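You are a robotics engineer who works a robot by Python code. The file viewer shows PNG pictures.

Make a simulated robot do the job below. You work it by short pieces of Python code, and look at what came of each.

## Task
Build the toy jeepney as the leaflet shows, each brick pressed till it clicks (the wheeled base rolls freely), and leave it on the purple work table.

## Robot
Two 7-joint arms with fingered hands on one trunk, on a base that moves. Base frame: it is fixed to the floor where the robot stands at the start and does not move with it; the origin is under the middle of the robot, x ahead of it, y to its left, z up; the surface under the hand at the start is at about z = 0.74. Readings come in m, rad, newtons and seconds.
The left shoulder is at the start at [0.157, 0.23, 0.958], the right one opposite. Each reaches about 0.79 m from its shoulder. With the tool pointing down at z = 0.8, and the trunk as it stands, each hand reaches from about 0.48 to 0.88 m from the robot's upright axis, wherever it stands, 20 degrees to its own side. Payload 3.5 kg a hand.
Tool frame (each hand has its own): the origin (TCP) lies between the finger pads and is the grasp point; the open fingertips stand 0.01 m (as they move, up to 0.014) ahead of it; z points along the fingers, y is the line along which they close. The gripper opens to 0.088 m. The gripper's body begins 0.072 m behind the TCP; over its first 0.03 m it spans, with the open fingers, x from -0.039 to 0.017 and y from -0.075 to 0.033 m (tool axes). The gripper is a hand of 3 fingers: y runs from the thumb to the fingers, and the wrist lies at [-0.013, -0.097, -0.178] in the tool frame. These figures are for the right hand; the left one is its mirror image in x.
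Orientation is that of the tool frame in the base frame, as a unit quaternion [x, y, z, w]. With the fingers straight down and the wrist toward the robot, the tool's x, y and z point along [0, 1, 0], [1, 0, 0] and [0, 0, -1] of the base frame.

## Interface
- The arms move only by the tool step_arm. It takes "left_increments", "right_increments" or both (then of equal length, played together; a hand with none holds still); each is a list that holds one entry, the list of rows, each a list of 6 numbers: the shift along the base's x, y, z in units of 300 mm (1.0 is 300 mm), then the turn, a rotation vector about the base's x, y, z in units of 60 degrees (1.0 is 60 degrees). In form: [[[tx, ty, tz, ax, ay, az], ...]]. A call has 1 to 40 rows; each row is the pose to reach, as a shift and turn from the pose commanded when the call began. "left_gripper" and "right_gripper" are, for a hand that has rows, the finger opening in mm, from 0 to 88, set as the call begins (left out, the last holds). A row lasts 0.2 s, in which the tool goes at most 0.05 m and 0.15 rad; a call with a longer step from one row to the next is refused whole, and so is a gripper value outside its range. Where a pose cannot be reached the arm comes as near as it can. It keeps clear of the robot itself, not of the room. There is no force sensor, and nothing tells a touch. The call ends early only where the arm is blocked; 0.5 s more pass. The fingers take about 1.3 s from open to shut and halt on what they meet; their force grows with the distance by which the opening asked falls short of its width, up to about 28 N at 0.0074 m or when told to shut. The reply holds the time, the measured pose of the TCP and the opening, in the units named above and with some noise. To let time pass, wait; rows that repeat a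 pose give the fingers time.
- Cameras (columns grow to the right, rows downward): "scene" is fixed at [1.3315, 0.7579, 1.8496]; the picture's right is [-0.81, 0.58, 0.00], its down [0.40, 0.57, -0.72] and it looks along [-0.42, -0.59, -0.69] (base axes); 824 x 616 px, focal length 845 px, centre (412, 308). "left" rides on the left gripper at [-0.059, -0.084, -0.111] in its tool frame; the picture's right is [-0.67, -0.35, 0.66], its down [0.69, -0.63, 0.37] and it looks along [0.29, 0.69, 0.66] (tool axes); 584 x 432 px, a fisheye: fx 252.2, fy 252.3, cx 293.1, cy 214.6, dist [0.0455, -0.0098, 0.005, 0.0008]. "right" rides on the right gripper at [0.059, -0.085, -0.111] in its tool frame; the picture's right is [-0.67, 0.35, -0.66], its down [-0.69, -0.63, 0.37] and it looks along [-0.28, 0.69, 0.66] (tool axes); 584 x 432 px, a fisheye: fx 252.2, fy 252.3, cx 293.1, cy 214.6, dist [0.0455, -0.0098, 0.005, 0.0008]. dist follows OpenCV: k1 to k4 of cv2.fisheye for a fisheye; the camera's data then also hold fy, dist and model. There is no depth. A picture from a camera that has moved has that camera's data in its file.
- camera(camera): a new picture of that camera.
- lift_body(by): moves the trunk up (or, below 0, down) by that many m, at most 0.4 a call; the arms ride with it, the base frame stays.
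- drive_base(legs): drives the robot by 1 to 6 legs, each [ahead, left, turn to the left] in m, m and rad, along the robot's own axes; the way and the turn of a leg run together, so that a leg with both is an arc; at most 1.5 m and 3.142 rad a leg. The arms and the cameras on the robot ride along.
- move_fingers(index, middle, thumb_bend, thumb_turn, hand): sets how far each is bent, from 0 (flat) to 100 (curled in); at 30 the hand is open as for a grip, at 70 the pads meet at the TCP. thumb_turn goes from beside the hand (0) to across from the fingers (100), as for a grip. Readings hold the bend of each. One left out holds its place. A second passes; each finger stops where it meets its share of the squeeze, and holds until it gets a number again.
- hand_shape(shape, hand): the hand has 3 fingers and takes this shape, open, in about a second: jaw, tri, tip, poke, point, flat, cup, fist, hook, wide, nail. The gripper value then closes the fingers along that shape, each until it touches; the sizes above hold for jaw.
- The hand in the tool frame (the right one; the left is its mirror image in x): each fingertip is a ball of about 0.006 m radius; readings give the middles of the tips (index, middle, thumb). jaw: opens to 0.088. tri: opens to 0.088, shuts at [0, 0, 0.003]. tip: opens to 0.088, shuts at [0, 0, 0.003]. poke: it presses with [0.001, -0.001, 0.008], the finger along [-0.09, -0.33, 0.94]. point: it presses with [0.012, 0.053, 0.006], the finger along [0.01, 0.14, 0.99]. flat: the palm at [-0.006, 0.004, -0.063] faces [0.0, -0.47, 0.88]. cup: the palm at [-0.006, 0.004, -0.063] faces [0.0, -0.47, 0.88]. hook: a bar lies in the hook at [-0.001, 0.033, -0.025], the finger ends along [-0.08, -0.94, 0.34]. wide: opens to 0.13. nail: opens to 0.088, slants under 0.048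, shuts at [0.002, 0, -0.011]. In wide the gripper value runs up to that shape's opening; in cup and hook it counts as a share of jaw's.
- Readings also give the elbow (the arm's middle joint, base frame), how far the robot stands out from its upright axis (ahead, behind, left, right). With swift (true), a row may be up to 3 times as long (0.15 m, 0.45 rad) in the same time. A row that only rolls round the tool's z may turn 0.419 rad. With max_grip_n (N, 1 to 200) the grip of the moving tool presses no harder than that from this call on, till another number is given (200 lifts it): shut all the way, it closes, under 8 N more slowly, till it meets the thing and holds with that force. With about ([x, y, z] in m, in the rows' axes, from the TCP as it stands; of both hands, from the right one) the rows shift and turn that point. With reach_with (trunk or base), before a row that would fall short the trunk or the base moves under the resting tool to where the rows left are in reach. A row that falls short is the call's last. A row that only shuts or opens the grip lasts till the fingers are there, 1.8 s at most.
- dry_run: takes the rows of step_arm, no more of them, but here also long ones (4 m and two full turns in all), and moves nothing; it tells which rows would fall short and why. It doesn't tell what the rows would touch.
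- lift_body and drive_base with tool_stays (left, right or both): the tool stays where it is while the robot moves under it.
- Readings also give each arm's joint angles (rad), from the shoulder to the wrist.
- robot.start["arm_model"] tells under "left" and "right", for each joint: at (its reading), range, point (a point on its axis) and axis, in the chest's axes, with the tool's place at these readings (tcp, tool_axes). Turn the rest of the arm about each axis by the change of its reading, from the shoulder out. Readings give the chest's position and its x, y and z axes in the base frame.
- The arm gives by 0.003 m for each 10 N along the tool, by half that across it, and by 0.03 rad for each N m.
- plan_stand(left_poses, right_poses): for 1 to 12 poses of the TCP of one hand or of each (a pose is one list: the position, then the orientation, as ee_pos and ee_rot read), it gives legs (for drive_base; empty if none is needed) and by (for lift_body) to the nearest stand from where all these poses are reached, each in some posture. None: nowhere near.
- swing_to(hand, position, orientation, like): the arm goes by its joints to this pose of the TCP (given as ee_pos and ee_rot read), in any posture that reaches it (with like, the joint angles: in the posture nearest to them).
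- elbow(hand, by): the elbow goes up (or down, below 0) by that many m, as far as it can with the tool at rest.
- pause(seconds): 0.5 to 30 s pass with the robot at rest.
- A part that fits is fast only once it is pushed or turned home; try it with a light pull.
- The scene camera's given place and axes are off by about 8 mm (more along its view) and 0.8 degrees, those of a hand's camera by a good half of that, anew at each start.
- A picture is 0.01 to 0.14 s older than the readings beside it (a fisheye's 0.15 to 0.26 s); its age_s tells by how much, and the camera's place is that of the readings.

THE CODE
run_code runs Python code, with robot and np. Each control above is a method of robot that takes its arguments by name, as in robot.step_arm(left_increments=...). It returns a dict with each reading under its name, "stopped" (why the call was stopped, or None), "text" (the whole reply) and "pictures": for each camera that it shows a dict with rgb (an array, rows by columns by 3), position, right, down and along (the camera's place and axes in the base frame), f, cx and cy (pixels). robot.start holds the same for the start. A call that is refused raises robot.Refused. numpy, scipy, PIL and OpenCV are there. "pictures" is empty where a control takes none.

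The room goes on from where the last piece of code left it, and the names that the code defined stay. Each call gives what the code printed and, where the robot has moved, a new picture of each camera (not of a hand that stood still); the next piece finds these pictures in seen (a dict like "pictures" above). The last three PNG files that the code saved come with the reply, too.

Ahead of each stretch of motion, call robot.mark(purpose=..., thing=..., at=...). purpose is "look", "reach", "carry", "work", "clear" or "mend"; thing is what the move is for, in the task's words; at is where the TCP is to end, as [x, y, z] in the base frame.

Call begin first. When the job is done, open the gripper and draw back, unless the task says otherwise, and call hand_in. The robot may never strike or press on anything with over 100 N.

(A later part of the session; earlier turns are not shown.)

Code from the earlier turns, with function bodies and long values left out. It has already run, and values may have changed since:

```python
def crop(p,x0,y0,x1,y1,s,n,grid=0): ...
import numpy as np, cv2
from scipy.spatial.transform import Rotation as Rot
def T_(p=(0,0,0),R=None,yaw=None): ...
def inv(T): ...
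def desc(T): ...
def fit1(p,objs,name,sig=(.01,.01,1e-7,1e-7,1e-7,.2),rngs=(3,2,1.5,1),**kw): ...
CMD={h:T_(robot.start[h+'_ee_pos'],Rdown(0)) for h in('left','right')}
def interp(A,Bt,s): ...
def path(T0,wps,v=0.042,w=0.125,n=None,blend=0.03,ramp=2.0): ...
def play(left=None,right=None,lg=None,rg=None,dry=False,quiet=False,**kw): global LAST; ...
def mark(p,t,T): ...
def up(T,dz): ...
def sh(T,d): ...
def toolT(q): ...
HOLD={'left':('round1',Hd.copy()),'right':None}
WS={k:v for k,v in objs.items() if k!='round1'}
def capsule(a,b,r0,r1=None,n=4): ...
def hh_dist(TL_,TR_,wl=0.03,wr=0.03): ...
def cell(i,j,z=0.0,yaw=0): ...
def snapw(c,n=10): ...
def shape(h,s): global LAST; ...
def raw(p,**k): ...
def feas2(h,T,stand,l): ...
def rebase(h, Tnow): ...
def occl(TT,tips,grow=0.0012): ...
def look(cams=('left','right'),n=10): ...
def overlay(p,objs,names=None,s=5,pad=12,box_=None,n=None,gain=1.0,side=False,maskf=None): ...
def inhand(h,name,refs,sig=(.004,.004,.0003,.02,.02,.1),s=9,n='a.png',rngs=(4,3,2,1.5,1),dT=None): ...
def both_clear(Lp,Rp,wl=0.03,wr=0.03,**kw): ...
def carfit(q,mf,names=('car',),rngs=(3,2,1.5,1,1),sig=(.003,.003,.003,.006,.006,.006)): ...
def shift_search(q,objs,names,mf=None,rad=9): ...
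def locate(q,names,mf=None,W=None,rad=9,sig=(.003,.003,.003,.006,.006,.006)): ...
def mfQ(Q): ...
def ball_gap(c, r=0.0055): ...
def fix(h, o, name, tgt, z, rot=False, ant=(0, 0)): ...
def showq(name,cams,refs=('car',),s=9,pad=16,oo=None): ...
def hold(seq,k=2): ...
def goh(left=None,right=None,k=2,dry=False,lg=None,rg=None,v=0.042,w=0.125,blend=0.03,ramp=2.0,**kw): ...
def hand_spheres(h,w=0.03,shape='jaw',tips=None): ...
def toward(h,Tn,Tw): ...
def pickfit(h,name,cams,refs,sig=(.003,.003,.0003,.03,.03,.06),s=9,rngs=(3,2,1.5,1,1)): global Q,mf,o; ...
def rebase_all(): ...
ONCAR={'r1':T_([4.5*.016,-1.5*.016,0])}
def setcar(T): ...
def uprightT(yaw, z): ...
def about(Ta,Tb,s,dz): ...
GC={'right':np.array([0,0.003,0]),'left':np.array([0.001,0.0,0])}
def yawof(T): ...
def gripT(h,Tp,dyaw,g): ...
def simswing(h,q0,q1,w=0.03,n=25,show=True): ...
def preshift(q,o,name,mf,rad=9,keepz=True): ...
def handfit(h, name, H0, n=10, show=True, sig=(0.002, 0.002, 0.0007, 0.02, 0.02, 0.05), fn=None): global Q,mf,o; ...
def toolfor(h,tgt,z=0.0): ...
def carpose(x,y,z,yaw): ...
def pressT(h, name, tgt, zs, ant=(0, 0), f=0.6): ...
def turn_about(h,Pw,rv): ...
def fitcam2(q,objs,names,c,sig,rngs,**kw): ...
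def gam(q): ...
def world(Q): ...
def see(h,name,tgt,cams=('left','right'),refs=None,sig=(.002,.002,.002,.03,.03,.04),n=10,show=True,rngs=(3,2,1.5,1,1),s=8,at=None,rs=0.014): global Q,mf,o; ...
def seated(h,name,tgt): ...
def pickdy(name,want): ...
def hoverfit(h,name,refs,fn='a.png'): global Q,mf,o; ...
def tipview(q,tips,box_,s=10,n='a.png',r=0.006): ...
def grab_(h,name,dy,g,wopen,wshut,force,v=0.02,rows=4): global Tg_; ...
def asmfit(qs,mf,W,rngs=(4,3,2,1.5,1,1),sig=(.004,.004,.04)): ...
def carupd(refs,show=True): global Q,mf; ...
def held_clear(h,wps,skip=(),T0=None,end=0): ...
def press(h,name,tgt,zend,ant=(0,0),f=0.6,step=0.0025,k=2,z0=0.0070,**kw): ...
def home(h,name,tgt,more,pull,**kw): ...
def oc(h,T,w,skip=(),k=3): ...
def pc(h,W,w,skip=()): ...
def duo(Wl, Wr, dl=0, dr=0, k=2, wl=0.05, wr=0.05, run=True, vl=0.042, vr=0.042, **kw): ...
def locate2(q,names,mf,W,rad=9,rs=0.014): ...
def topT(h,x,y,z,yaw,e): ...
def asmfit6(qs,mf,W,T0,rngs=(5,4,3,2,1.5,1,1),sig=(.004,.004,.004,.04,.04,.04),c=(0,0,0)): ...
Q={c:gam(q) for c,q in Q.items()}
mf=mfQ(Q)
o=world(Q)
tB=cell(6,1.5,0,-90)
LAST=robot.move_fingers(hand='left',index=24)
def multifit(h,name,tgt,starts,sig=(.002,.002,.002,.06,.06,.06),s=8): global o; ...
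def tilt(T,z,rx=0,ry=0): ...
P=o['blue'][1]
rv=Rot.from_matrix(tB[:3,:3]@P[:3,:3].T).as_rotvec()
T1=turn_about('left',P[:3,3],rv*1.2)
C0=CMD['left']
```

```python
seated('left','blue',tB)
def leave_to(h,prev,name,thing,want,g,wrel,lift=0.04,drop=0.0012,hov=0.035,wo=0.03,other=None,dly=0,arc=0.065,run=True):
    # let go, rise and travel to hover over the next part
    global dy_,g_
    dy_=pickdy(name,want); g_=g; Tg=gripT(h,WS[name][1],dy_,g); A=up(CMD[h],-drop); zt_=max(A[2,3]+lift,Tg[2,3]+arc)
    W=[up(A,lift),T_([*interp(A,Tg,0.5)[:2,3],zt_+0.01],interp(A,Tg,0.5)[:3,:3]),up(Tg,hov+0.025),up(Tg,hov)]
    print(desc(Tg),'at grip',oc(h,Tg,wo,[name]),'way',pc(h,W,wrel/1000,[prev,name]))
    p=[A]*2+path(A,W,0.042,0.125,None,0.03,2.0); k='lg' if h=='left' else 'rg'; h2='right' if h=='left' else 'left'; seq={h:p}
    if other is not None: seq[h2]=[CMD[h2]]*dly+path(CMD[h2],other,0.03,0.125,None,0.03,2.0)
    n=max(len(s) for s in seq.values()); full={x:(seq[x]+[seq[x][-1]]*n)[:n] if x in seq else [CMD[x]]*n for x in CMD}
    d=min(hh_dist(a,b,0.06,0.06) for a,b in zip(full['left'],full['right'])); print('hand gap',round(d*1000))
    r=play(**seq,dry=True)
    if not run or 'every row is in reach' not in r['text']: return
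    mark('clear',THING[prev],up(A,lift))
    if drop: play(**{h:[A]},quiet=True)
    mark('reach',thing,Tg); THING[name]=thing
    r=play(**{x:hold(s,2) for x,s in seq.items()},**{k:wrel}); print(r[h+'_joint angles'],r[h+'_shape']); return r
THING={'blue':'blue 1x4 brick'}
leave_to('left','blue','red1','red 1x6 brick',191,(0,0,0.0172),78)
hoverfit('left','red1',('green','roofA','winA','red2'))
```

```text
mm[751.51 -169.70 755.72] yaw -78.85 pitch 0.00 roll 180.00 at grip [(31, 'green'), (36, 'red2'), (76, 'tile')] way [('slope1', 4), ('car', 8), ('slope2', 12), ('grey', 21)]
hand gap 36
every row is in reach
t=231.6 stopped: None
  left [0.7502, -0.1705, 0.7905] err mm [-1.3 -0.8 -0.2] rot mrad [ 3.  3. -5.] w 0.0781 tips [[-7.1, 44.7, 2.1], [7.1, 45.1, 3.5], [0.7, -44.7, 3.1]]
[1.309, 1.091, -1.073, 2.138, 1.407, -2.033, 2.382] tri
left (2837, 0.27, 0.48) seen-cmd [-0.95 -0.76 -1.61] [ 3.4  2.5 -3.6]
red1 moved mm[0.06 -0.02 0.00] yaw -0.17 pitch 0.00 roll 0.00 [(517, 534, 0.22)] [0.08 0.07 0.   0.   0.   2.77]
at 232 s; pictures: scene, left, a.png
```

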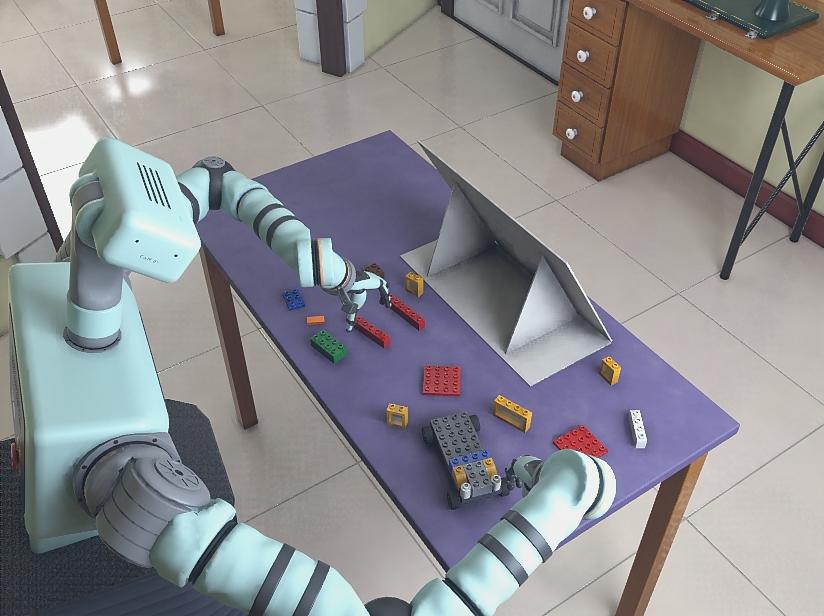

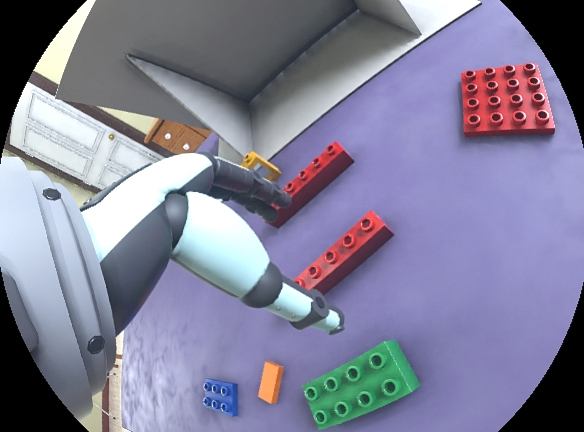

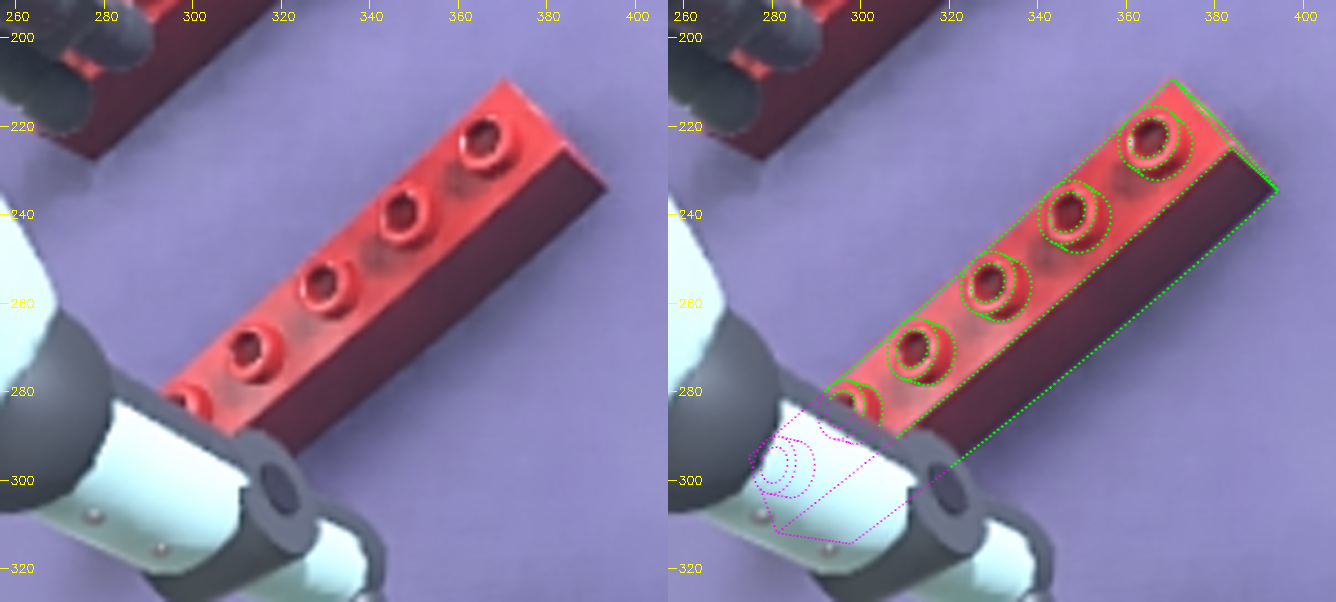

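```python
GC['left']=np.array([0.0004,0.0013,0])
r=grab_('left','red1',dy_,(0,0,0.0175),30,6,24,v=0.012)
def tgtfor(h,i,j,z,toolyaw):
    c=[cell(i,j,z,y) for y in(0,90,180,270)]
    return min(c,key=lambda t:abs((yawof(toolfor(h,t))-90-toolyaw+180)%360-180))
def carry(h,name,tgt,hover,off=(0,0),lift=0.06,top=0.03,other=None,dly=0,w=0.016,run=True):
    Tl=sh(toolfor(h,tgt,hover),WS['car'][1][:3,:3]@[off[0],off[1],0]); C0=CMD[h]; zt_=max(C0[2,3]+lift,Tl[2,3]+top)
    Tm=interp(C0,Tl,0.5); Tm[2,3]=zt_+0.005; W=[up(C0,lift),Tm,up(Tl,top),Tl]
    hc=held_clear(h,W); print('held',[(n,float(d)) for n,d in hc],'hand',pc(h,W,w)); h2='right' if h=='left' else 'left'
    seq={h:path(C0,W,0.042,0.125,None,0.03,2.0)}
    if other is not None: seq[h2]=[CMD[h2]]*dly+path(CMD[h2],other,0.03,0.125,None,0.03,2.0)
    n=max(len(s) for s in seq.values()); full={x:(seq[x]+[seq[x][-1]]*n)[:n] if x in seq else [CMD[x]]*n for x in CMD}
    d=min(hh_dist(a,b,0.06,0.06) for a,b in zip(full['left'],full['right'])); print('hand gap',round(d*1000))
    r=play(**seq,dry=True)
    if not run or 'every row is in reach' not in r['text'] or d<0.015 or hc[0][1]<2.5: print('NOT RUN'); return
    mark('carry',THING[name],toolfor(h,tgt)); r=play(**{x:hold(s,2) for x,s in seq.items()}); print(r[h+'_joint angles']); return r
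cy=yawof(WS['car'][1]); tR=tgtfor('left',2.5,3,0,cy+90)
if carry('left','red1',tR,0.0115,(-0.006,0)): see('left','red1',tR)
```

```text
t=235.2 stopped: None
  left [0.7516, -0.1685, 0.7573] err mm [-1.1  0.4 -0.3] rot mrad [ 3.  3. -2.] w 0.0108 tips [[-7.6, 11.7, 3.1], [6.2, 10.1, 3.2], [0.6, -11.4, 2.2]]
left red1 shift [0.75 0.75] in hand mm[0.72 0.01 17.77] yaw -2.14 pitch 0.79 roll -178.99 [(513, 521, 0.16)] [0.15 0.21 0.26 6.29 4.67 3.96]
held [('blue', 6.4), ('car', 6.9), ('slope1', 22.4), ('grey', 22.4)] hand [('car', 16), ('green', 35), ('red2', 42), ('blue', 43)]
hand gap 104
every row is in reach
t=238.1 stopped: None
  left [0.7571, 0.1411, 0.8002] err mm [-0.3  3.5  1.3] rot mrad [ 2. -0.  1.] w 0.0108 tips [[-7.6, 11.7, 3.1], [8.6, 9.8, 3.4], [0.6, -11.4, 2.2]]
[1.606, 0.278, -1.121, 1.36, 1.169, -1.693, 1.745]
left (4303, 0.31, 0.47) seen-cmd [-1.35  1.83 -1.28] [ 1.7 -1.4 -5.3]
right (2030, 0.36, 0.28) seen-cmd [ 3.23  0.35 -0.52] [ 7.1  4.6 -6.9]
prior mm[4.68 -1.87 10.22] yaw -0.30 pitch 0.12 roll 0.04
fit   mm[4.48 -1.28 10.62] yaw -0.42 pitch 0.05 roll 0.09 [(505, 524, 0.29), (312, 326, 0.29)] [0.1  0.16 0.15 6.86 3.2  2.73]
in hand mm[0.48 -0.56 17.36] yaw -2.01 pitch 0.86 roll -178.94
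at 238 s; pictures: scene, left, a.png, b.png
```

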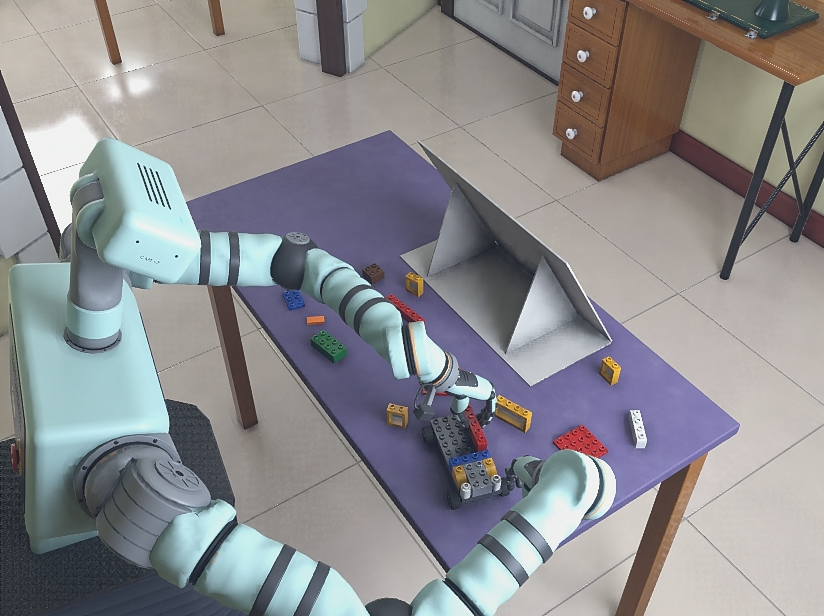

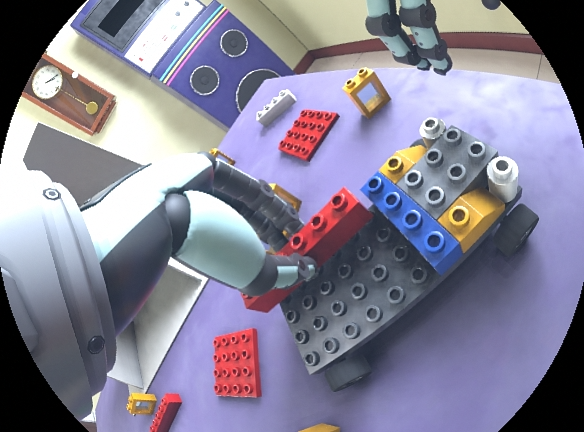

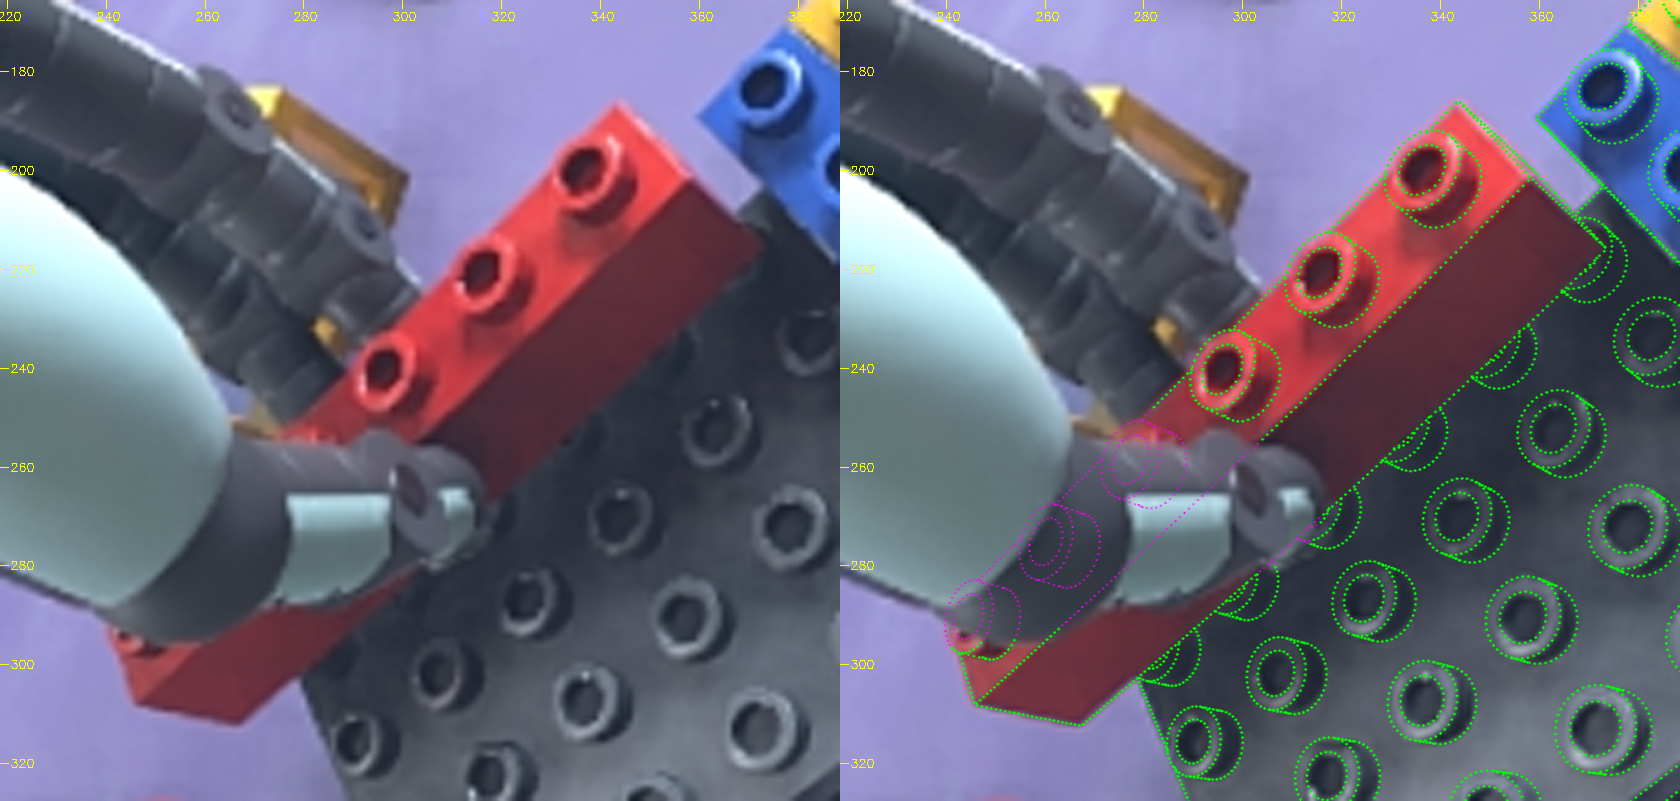

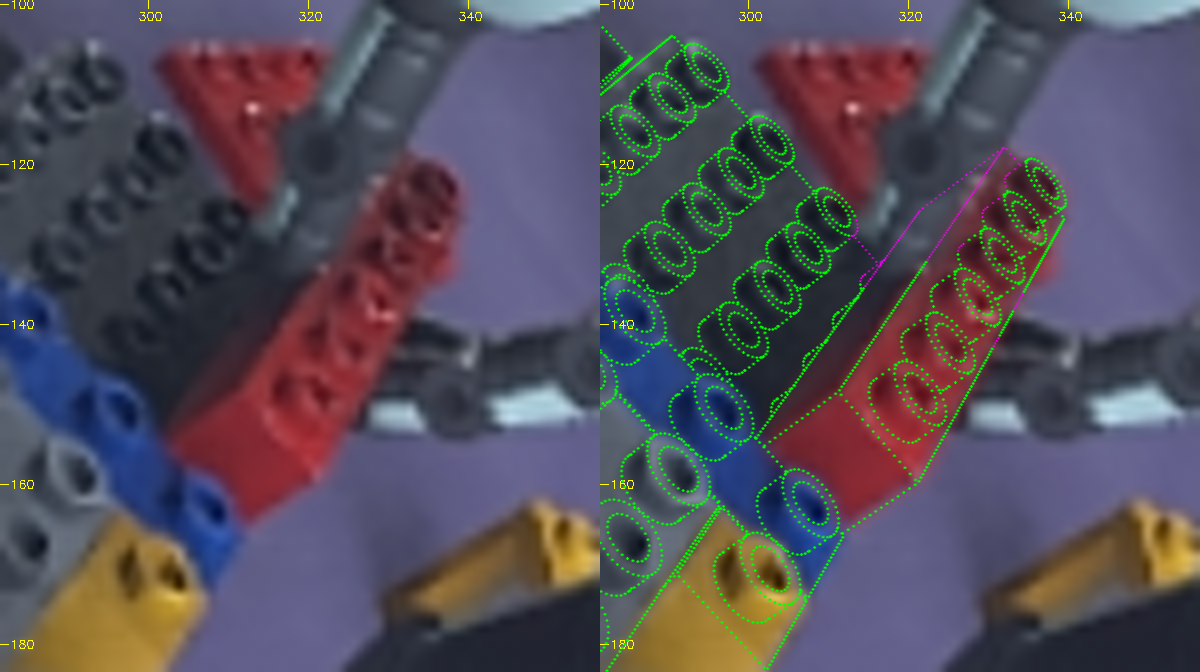

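```python
def seefit(h,name,tgt,zs=(0,0.0015,0.003),rx=(0,),ry=(0,)):
    see(None,name,tgt,at=up(tgt,zs[len(zs)//2]),show=False,rngs=(1,)); multifit(h,name,tgt,[tilt(tgt,z,a,b) for z in zs for a in rx for b in ry],sig=(.002,.002,.002,.04,.04,.04))
mark('work','red 1x6 brick',toolfor('left',tR))
r=press('left','red1',tR,-0.004,f=1)
seefit('left','red1',tR,rx=(-3,0,3))
```

```text
t=240.2 stopped: None
  left [0.7592, 0.1429, 0.7919] err mm [-0.9  1.5  7.6] rot mrad [ 5. -3.  4.] w 0.0113 tips [[-8.5, 10.4, 3.1], [5.8, 10.2, 1.8], [0.6, -11.4, 2.2]]
left (4217, 0.31, 0.47) seen-cmd [-2.37  0.42  4.71] [ 6.9 -2.  -2. ]
right (1968, 0.33, 0.3) seen-cmd [ 4.05 -0.21 -0.08] [ 7.8  4.7 -7.3]
prior mm[0.00 0.00 1.50] yaw 0.00 pitch 0.00 roll 0.00
fit   mm[-0.02 -0.09 1.58] yaw 0.19 pitch -0.13 roll -0.25 [(282, 530, 0.51), (280, 298, 0.55)] [ 0.12  0.33  0.19 15.21  4.62  4.29]
fit   mm[-0.07 0.29 4.78] yaw 0.06 pitch -0.63 roll -0.37 0.65 [(434, 519, 0.26), (300, 316, 0.31)]
in hand mm[-1.24 -1.25 14.59] yaw -1.87 pitch 1.78 roll -179.23
at 240 s; pictures: scene, left, a.png, b.png
```

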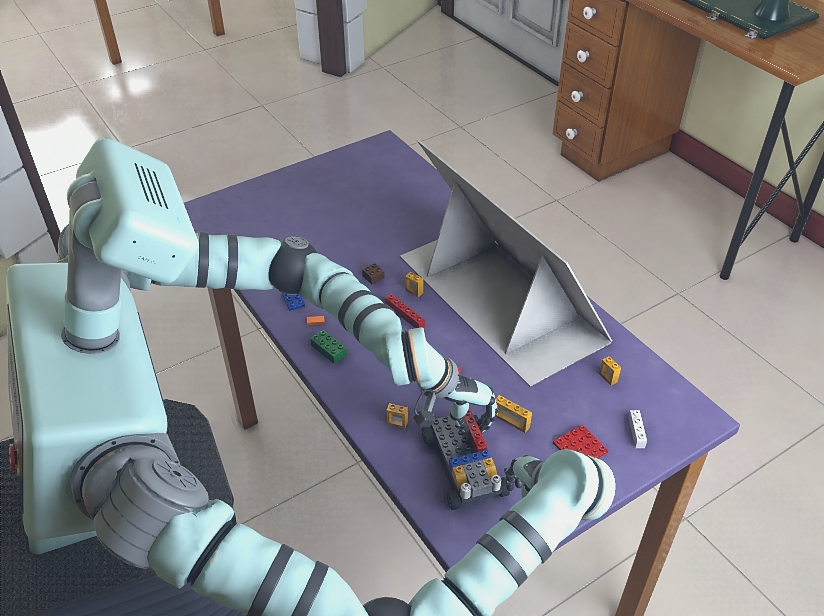

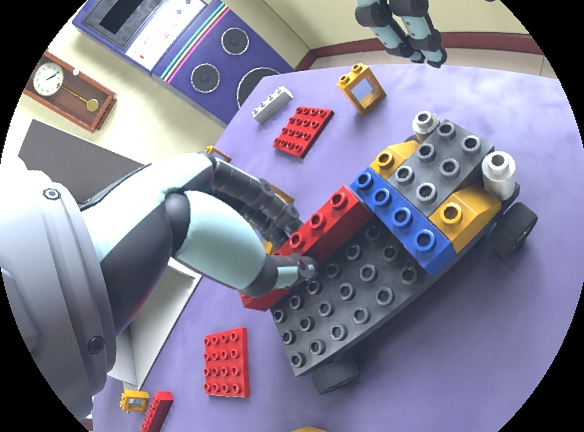

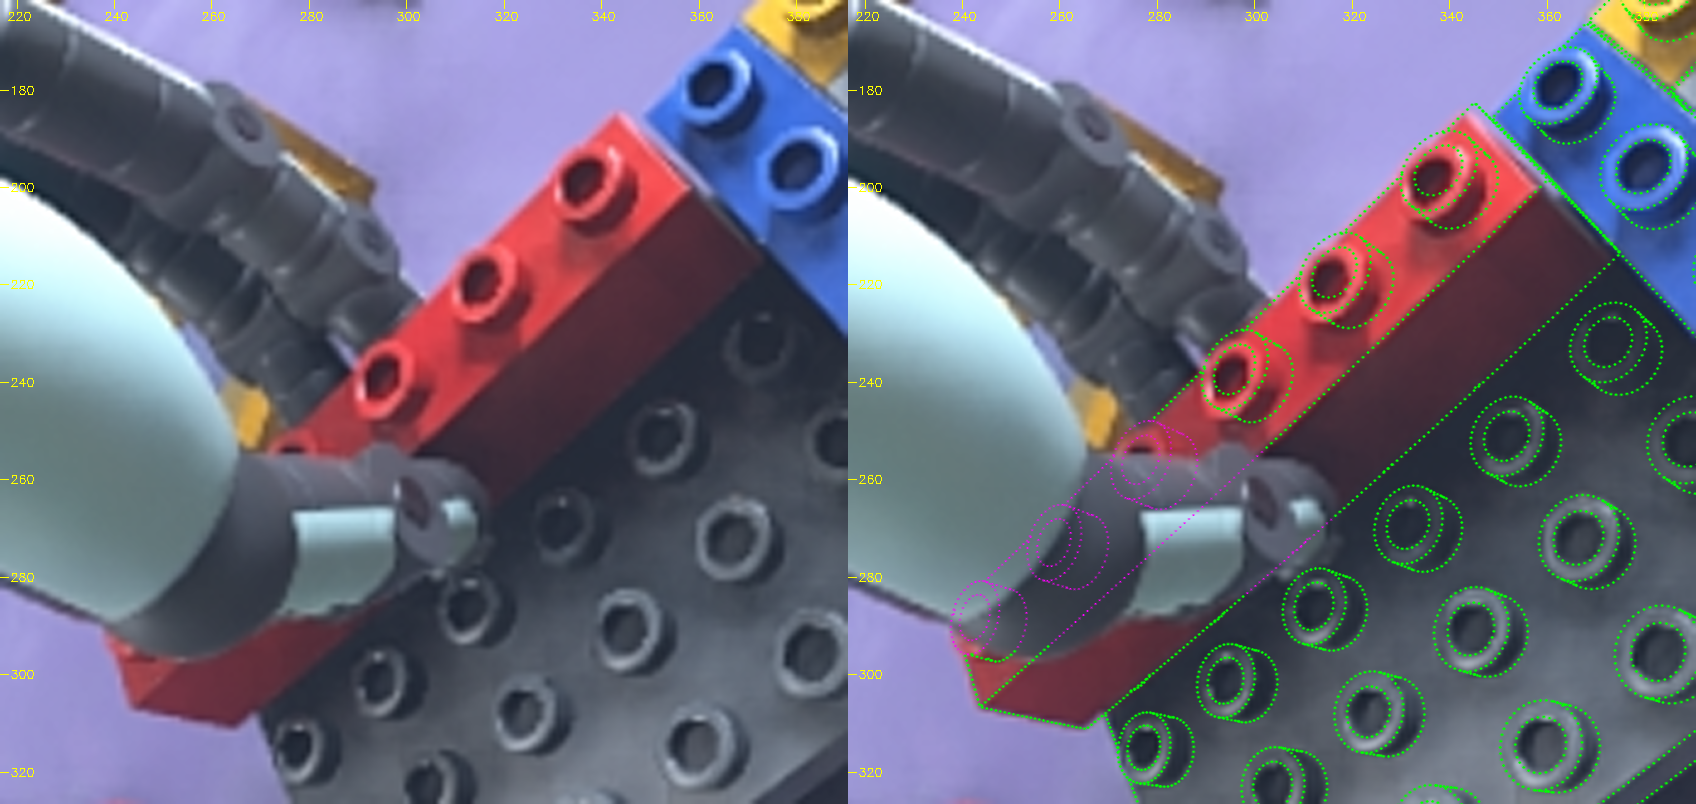

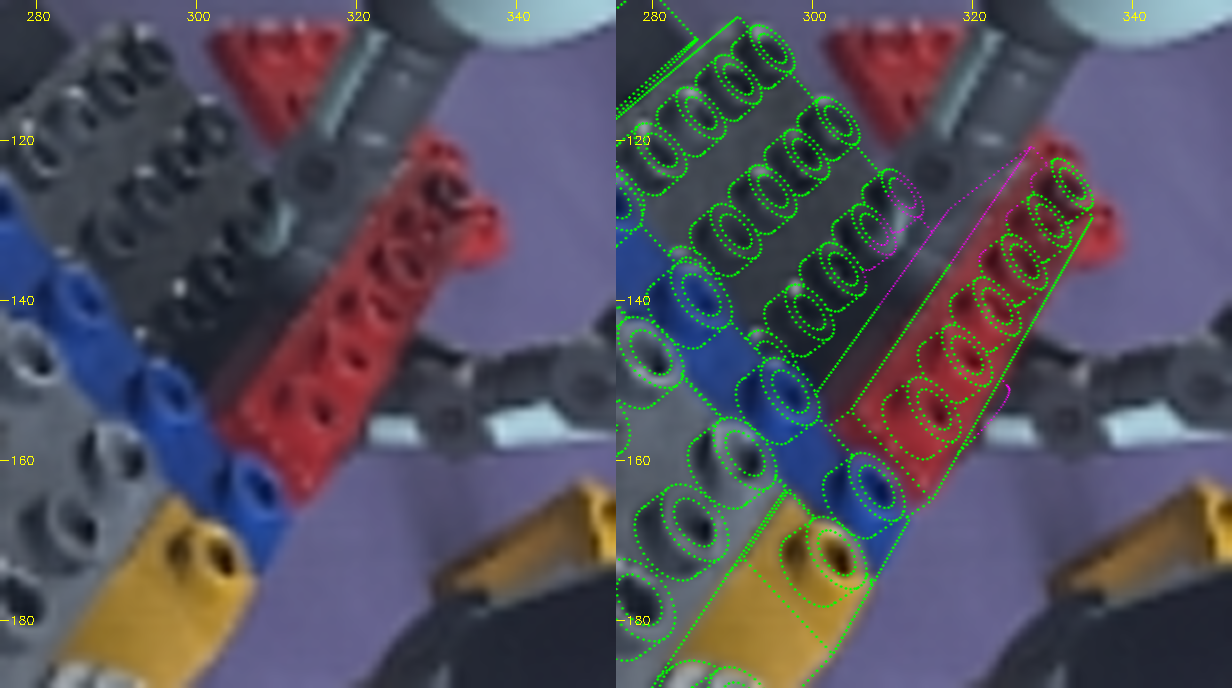

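```python
see('left','red1',tR,at=up(tR,0.0044),show=False,n=20)
for z in(0.0035,0.0046):
  for dy in(-0.001,0,0.001):
    oo=world(Q); oo['red1']=('b16',tR@T_([0,dy,z])); b,st=fit1(list(Q.values()),oo,'red1',sig=(.002,.002,.002,.04,.04,.04),rngs=(2,1.5,1,1,1),maskf=mf); print(z,dy,desc(inv(tR)@oo['red1'][1]),st,round(sum(shift_search(q,oo,['red1'],mf,0)[3] for q in Q.values()),3))
crop(Q['left'],230,170,390,320,6,'a.png'); crop(Q['right'],290,110,345,175,14,'b.png')
```

```text
left (4231, 0.31, 0.47) seen-cmd [-2.37  0.43  4.7 ] [ 6.9 -1.9 -2. ]
right (1968, 0.33, 0.3) seen-cmd [ 4.06 -0.19 -0.04] [ 8.   4.8 -7.3]
prior mm[0.00 0.00 4.40] yaw 0.00 pitch 0.00 roll 0.00
fit   mm[0.76 -0.13 4.24] yaw -0.27 pitch -0.24 roll -0.41 [(475, 517, 0.3), (303, 318, 0.27)] [0.11 0.16 0.15 6.75 3.41 2.88]
in hand mm[-0.39 -0.87 15.12] yaw -1.54 pitch 1.38 roll -179.27
0.0035 -0.001 mm[-0.09 0.24 4.72] yaw 0.23 pitch -0.89 roll -0.31 [(426, 514, 0.23), (306, 317, 0.35)] 0.641
0.0035 0 mm[-0.07 0.29 4.79] yaw 0.04 pitch -0.60 roll -0.36 [(435, 519, 0.27), (301, 316, 0.31)] 0.653
0.0035 0.001 mm[-0.08 0.30 4.78] yaw 0.07 pitch -0.63 roll -0.36 [(434, 518, 0.28), (301, 316, 0.32)] 0.652
0.0046 -0.001 mm[-0.11 0.32 4.85] yaw 0.12 pitch -0.74 roll -0.36 [(427, 517, 0.22), (300, 317, 0.32)] 0.645
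0.0046 0 mm[-0.07 0.32 4.85] yaw 0.00 pitch -0.56 roll -0.42 [(436, 519, 0.25), (298, 317, 0.31)] 0.655
0.0046 0.001 mm[0.93 -0.23 4.14] yaw -0.30 pitch -0.23 roll -0.47 [(493, 517, 0.28), (300, 317, 0.3)] 0.723
at 240 s; pictures: a.png, b.png
```

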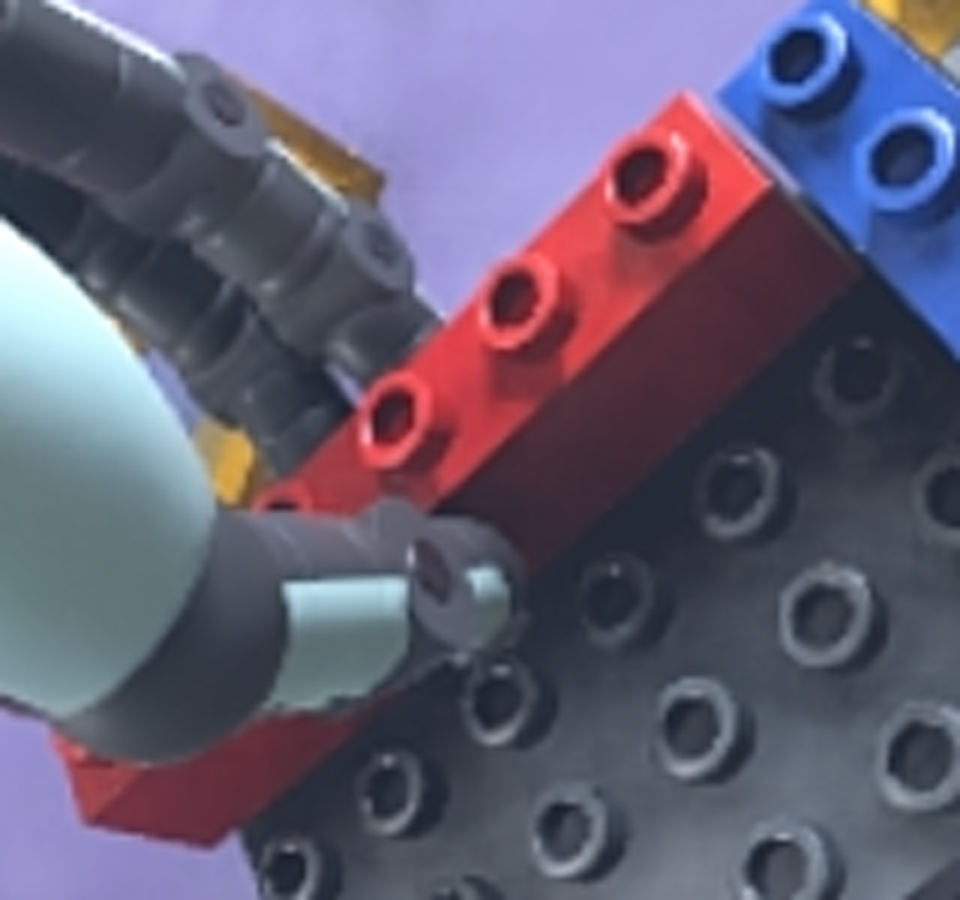

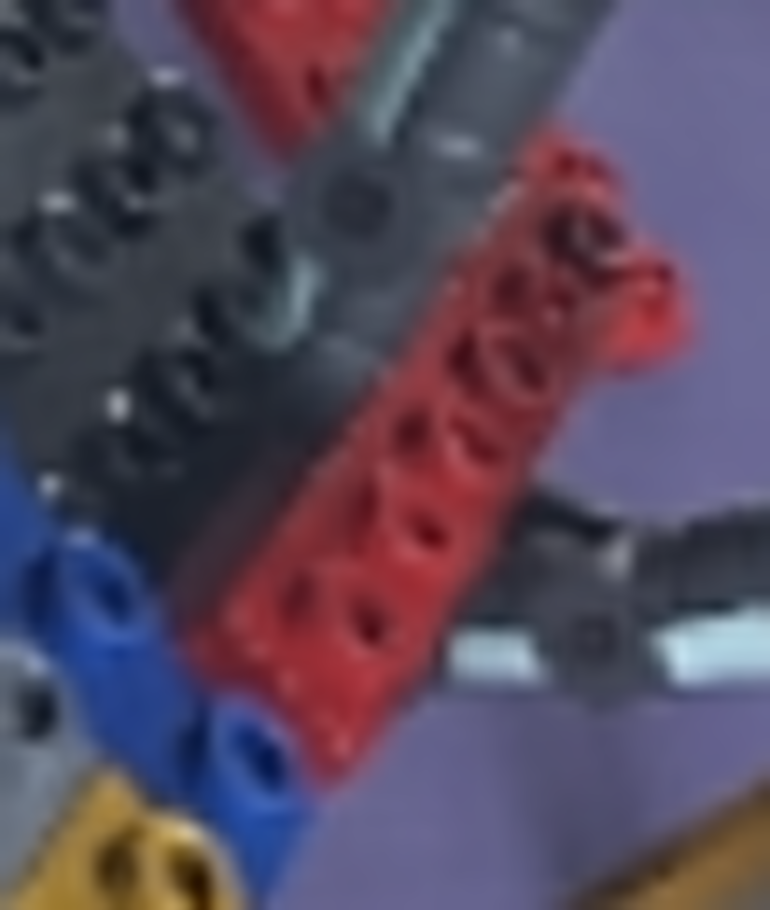

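```python
C0=CMD['left']; T1=sh(up(C0,0.0096),tR[:3,:3]@[-0.0004,0,0])
mark('mend','red 1x6 brick',T1)
r=play(left=hold([up(C0,0.005),T1],2))
see('left','red1',tR,at=tR@T_([0.0003,0,0.0056]),show=False)
multifit('left','red1',tR,[tR@T_([x,0,0.0056]) for x in(-0.001,0,0.001)],sig=(.002,.002,.002,.03,.03,.03))
```

```text
t=241.5 stopped: None
  left [0.7597, 0.1437, 0.7936] err mm [-0.6  2.  -0.3] rot mrad [ 2. -5. -1.] w 0.0104 tips [[-8.5, 10.4, 3.1], [7.2, 11.3, 3.8], [0.6, -11.4, 2.2]]
left (4205, 0.3, 0.47) seen-cmd [-2.13  0.52 -2.14] [ 3.7 -3.5 -3.1]
right (1985, 0.35, 0.29) seen-cmd [ 3.08  0.19 -0.36] [ 5.2  0.9 -7.9]
prior mm[0.30 0.00 5.60] yaw 0.00 pitch 0.00 roll 0.00
fit   mm[0.04 0.23 5.83] yaw -3.16 pitch 0.69 roll -0.36 [(439, 500, 0.28), (310, 322, 0.33)] [0.12 0.16 0.15 6.68 3.57 2.88]
in hand mm[-0.57 -1.01 16.28] yaw 1.26 pitch 0.26 roll -179.31
fit   mm[0.90 -0.33 5.09] yaw -3.19 pitch 0.65 roll -0.32 0.71 [(481, 504, 0.23), (304, 321, 0.37)]
in hand mm[0.33 -0.50 17.01] yaw 1.29 pitch 0.30 roll -179.28
at 242 s; pictures: scene, a.png, b.png
```

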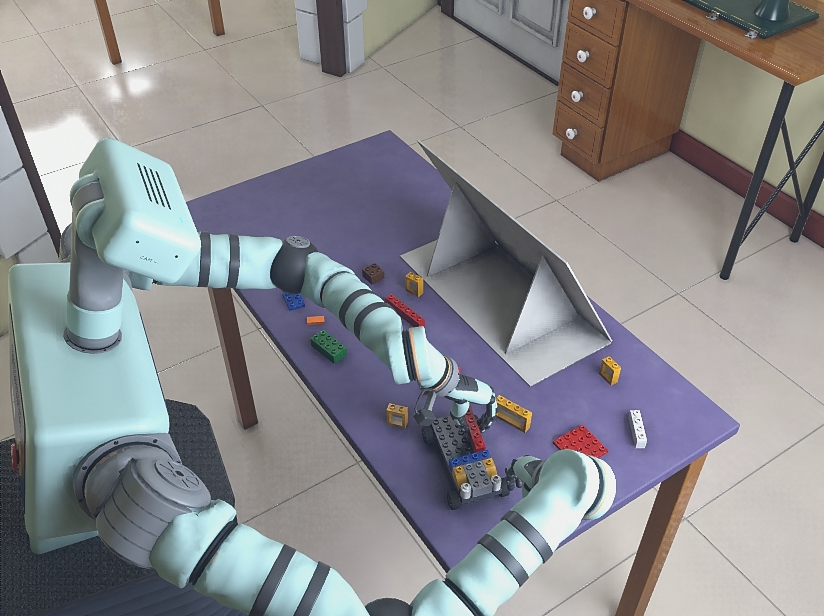

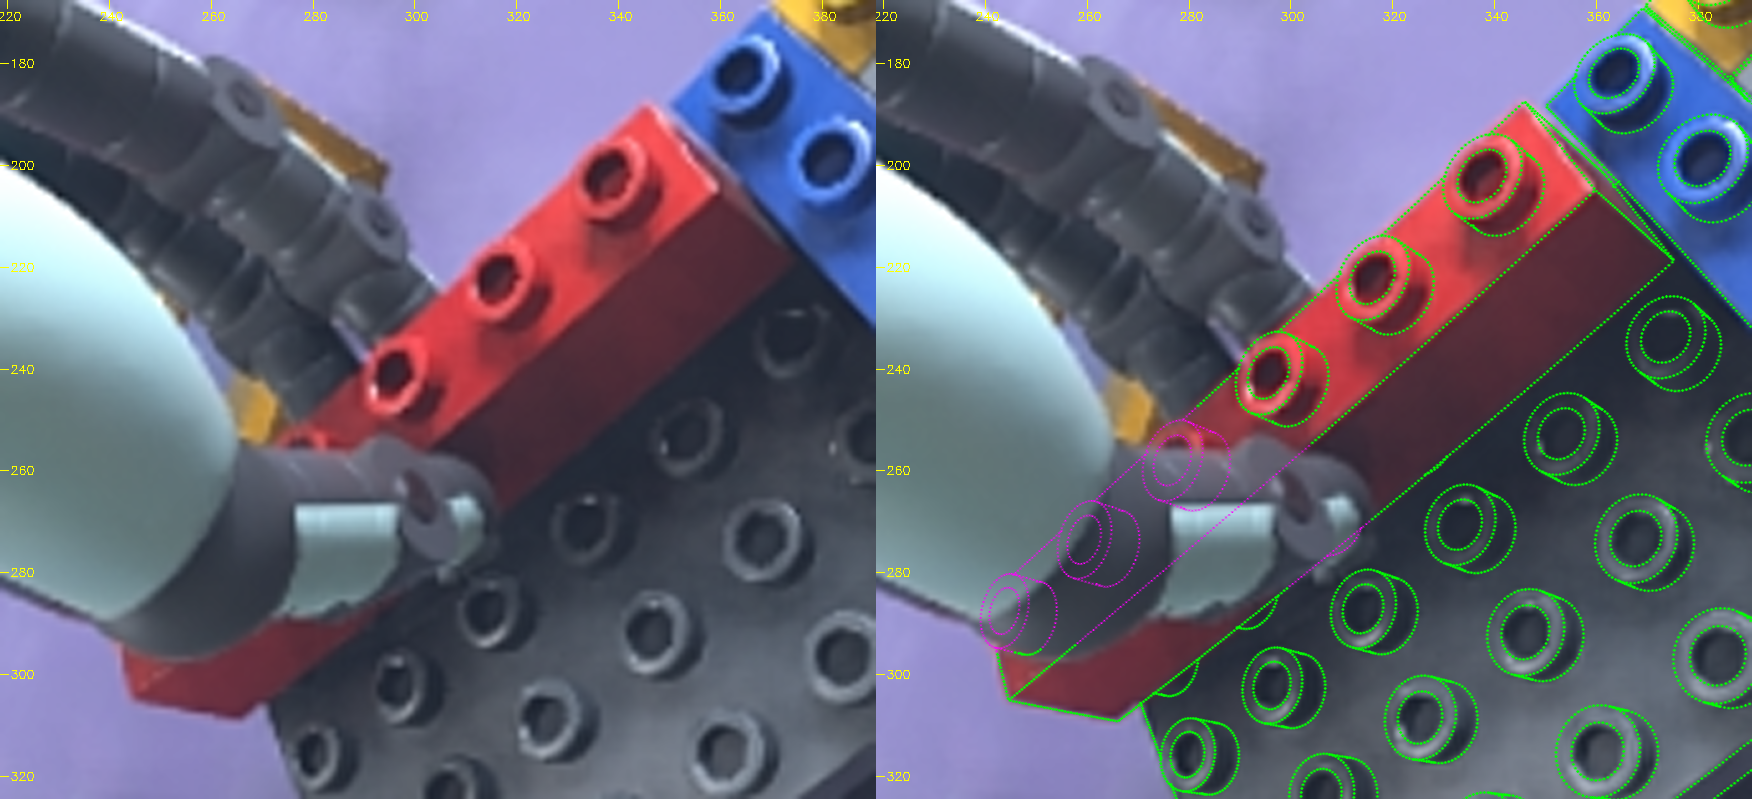

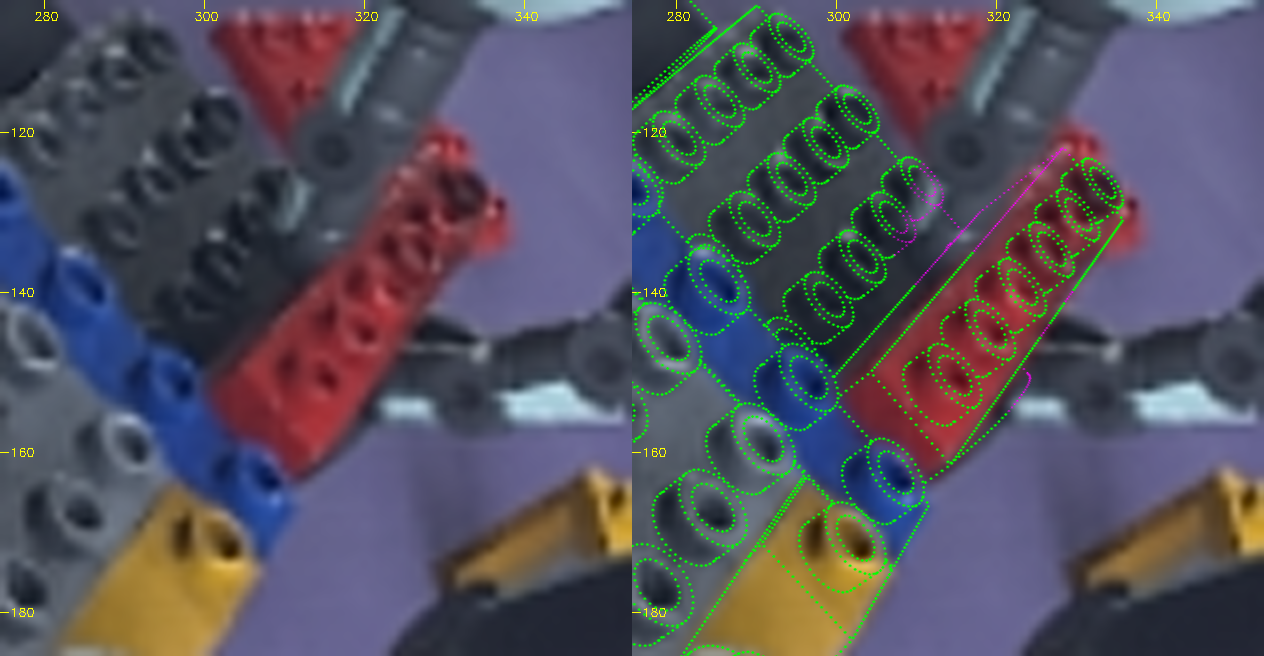

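```python
def align(h,name,tgt,z=0.0060,ant=(0,0),f=1,show=True,**kw):
    T=pressT(h,name,tgt,[z],ant,f)[0]
    r=play(**{h:hold(path(CMD[h],[T],0.005,0.03,None,0.001,0),2)},quiet=True)
    see(h,name,tgt,show=show,**kw)
align('left','red1',tR,ant=(0.0001,0))
```

```text
left (4251, 0.31, 0.47) seen-cmd [-2.32  0.51 -1.54] [ 2.8  5.3 -6.3]
right (1978, 0.34, 0.3) seen-cmd [ 3.37  0.43 -0.3 ] [ 6.   4.3 -7.6]
prior mm[0.24 -0.31 6.60] yaw -0.18 pitch -0.22 roll -0.44
fit   mm[0.54 -0.22 6.70] yaw 1.12 pitch -0.87 roll -0.35 [(481, 493, 0.29), (301, 312, 0.31)] [0.12 0.16 0.16 6.71 3.46 2.83]
in hand mm[0.64 -0.58 16.90] yaw 0.01 pitch 0.97 roll -179.19
at 242 s; pictures: scene, left, a.png, b.png
```

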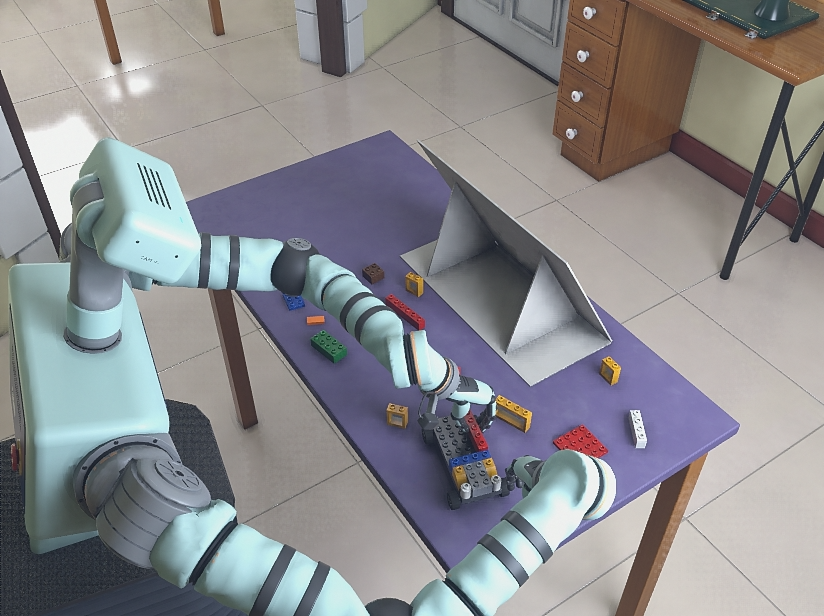

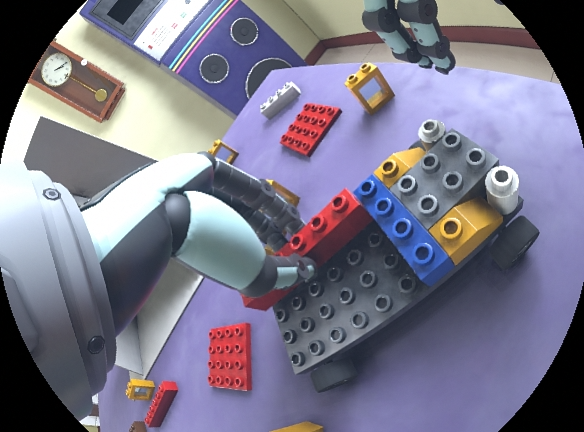

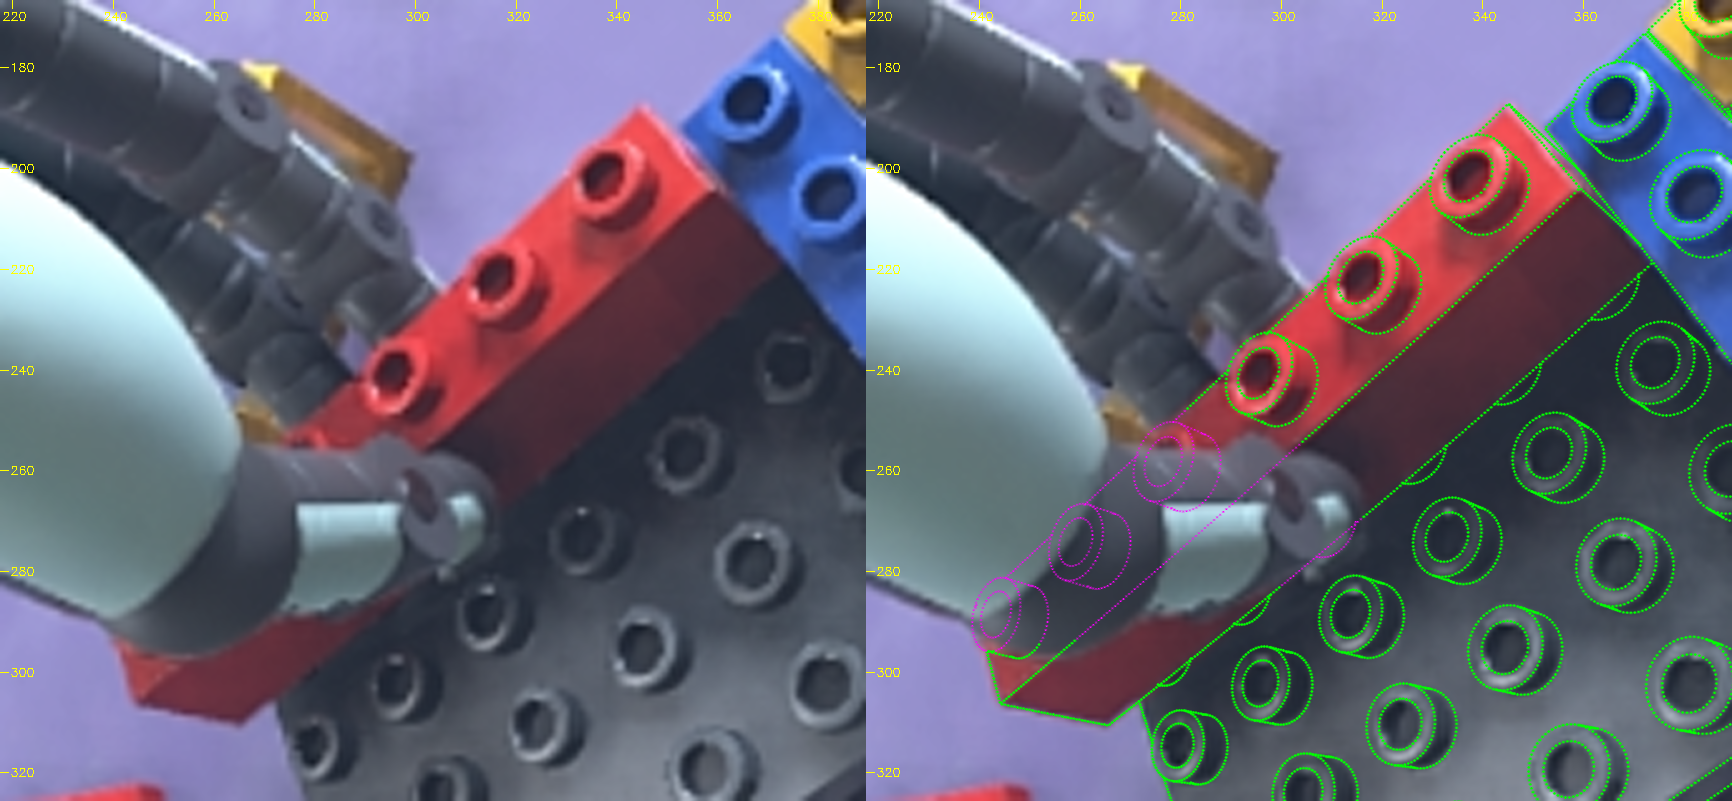

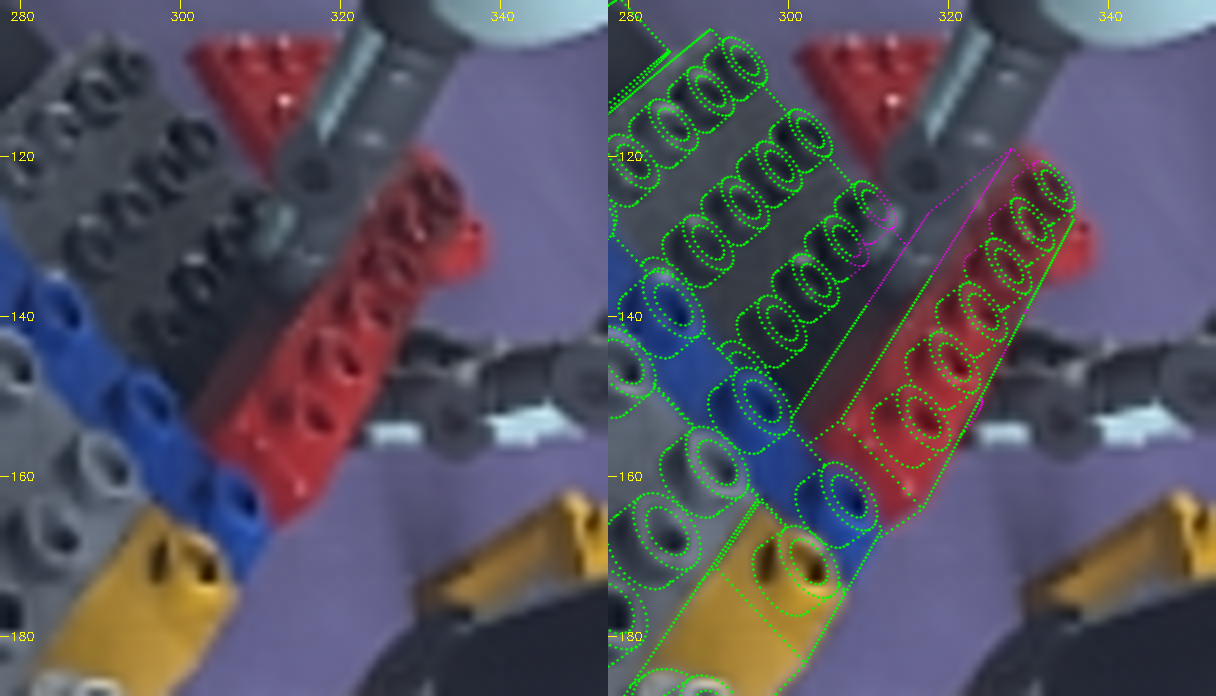

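```python
align('left','red1',tR,z=0.0056,ant=(-0.0001,0)); print(LAST['left_fingertips'])
```

```text
left (4211, 0.31, 0.47) seen-cmd [-2.56  0.64 -1.46] [ 3.9  3.8 -0.8]
right (1972, 0.35, 0.29) seen-cmd [ 3.19  0.28 -0.33] [ 5.8  1.5 -7.3]
prior mm[-0.16 -0.24 5.69] yaw 0.31 pitch 0.08 roll 0.06
fit   mm[-0.08 -0.23 5.67] yaw 0.36 pitch 0.00 roll 0.13 [(469, 483, 0.27), (301, 312, 0.3)] [0.12 0.16 0.16 6.65 3.4  2.84]
in hand mm[0.72 -0.60 16.92] yaw -0.04 pitch 1.05 roll -179.12
[[-0.0085, 0.0104, 0.0031], [0.0076, 0.0114, 0.0026], [0.0006, -0.0114, 0.0022]]
at 243 s; pictures: scene, a.png, b.png
```

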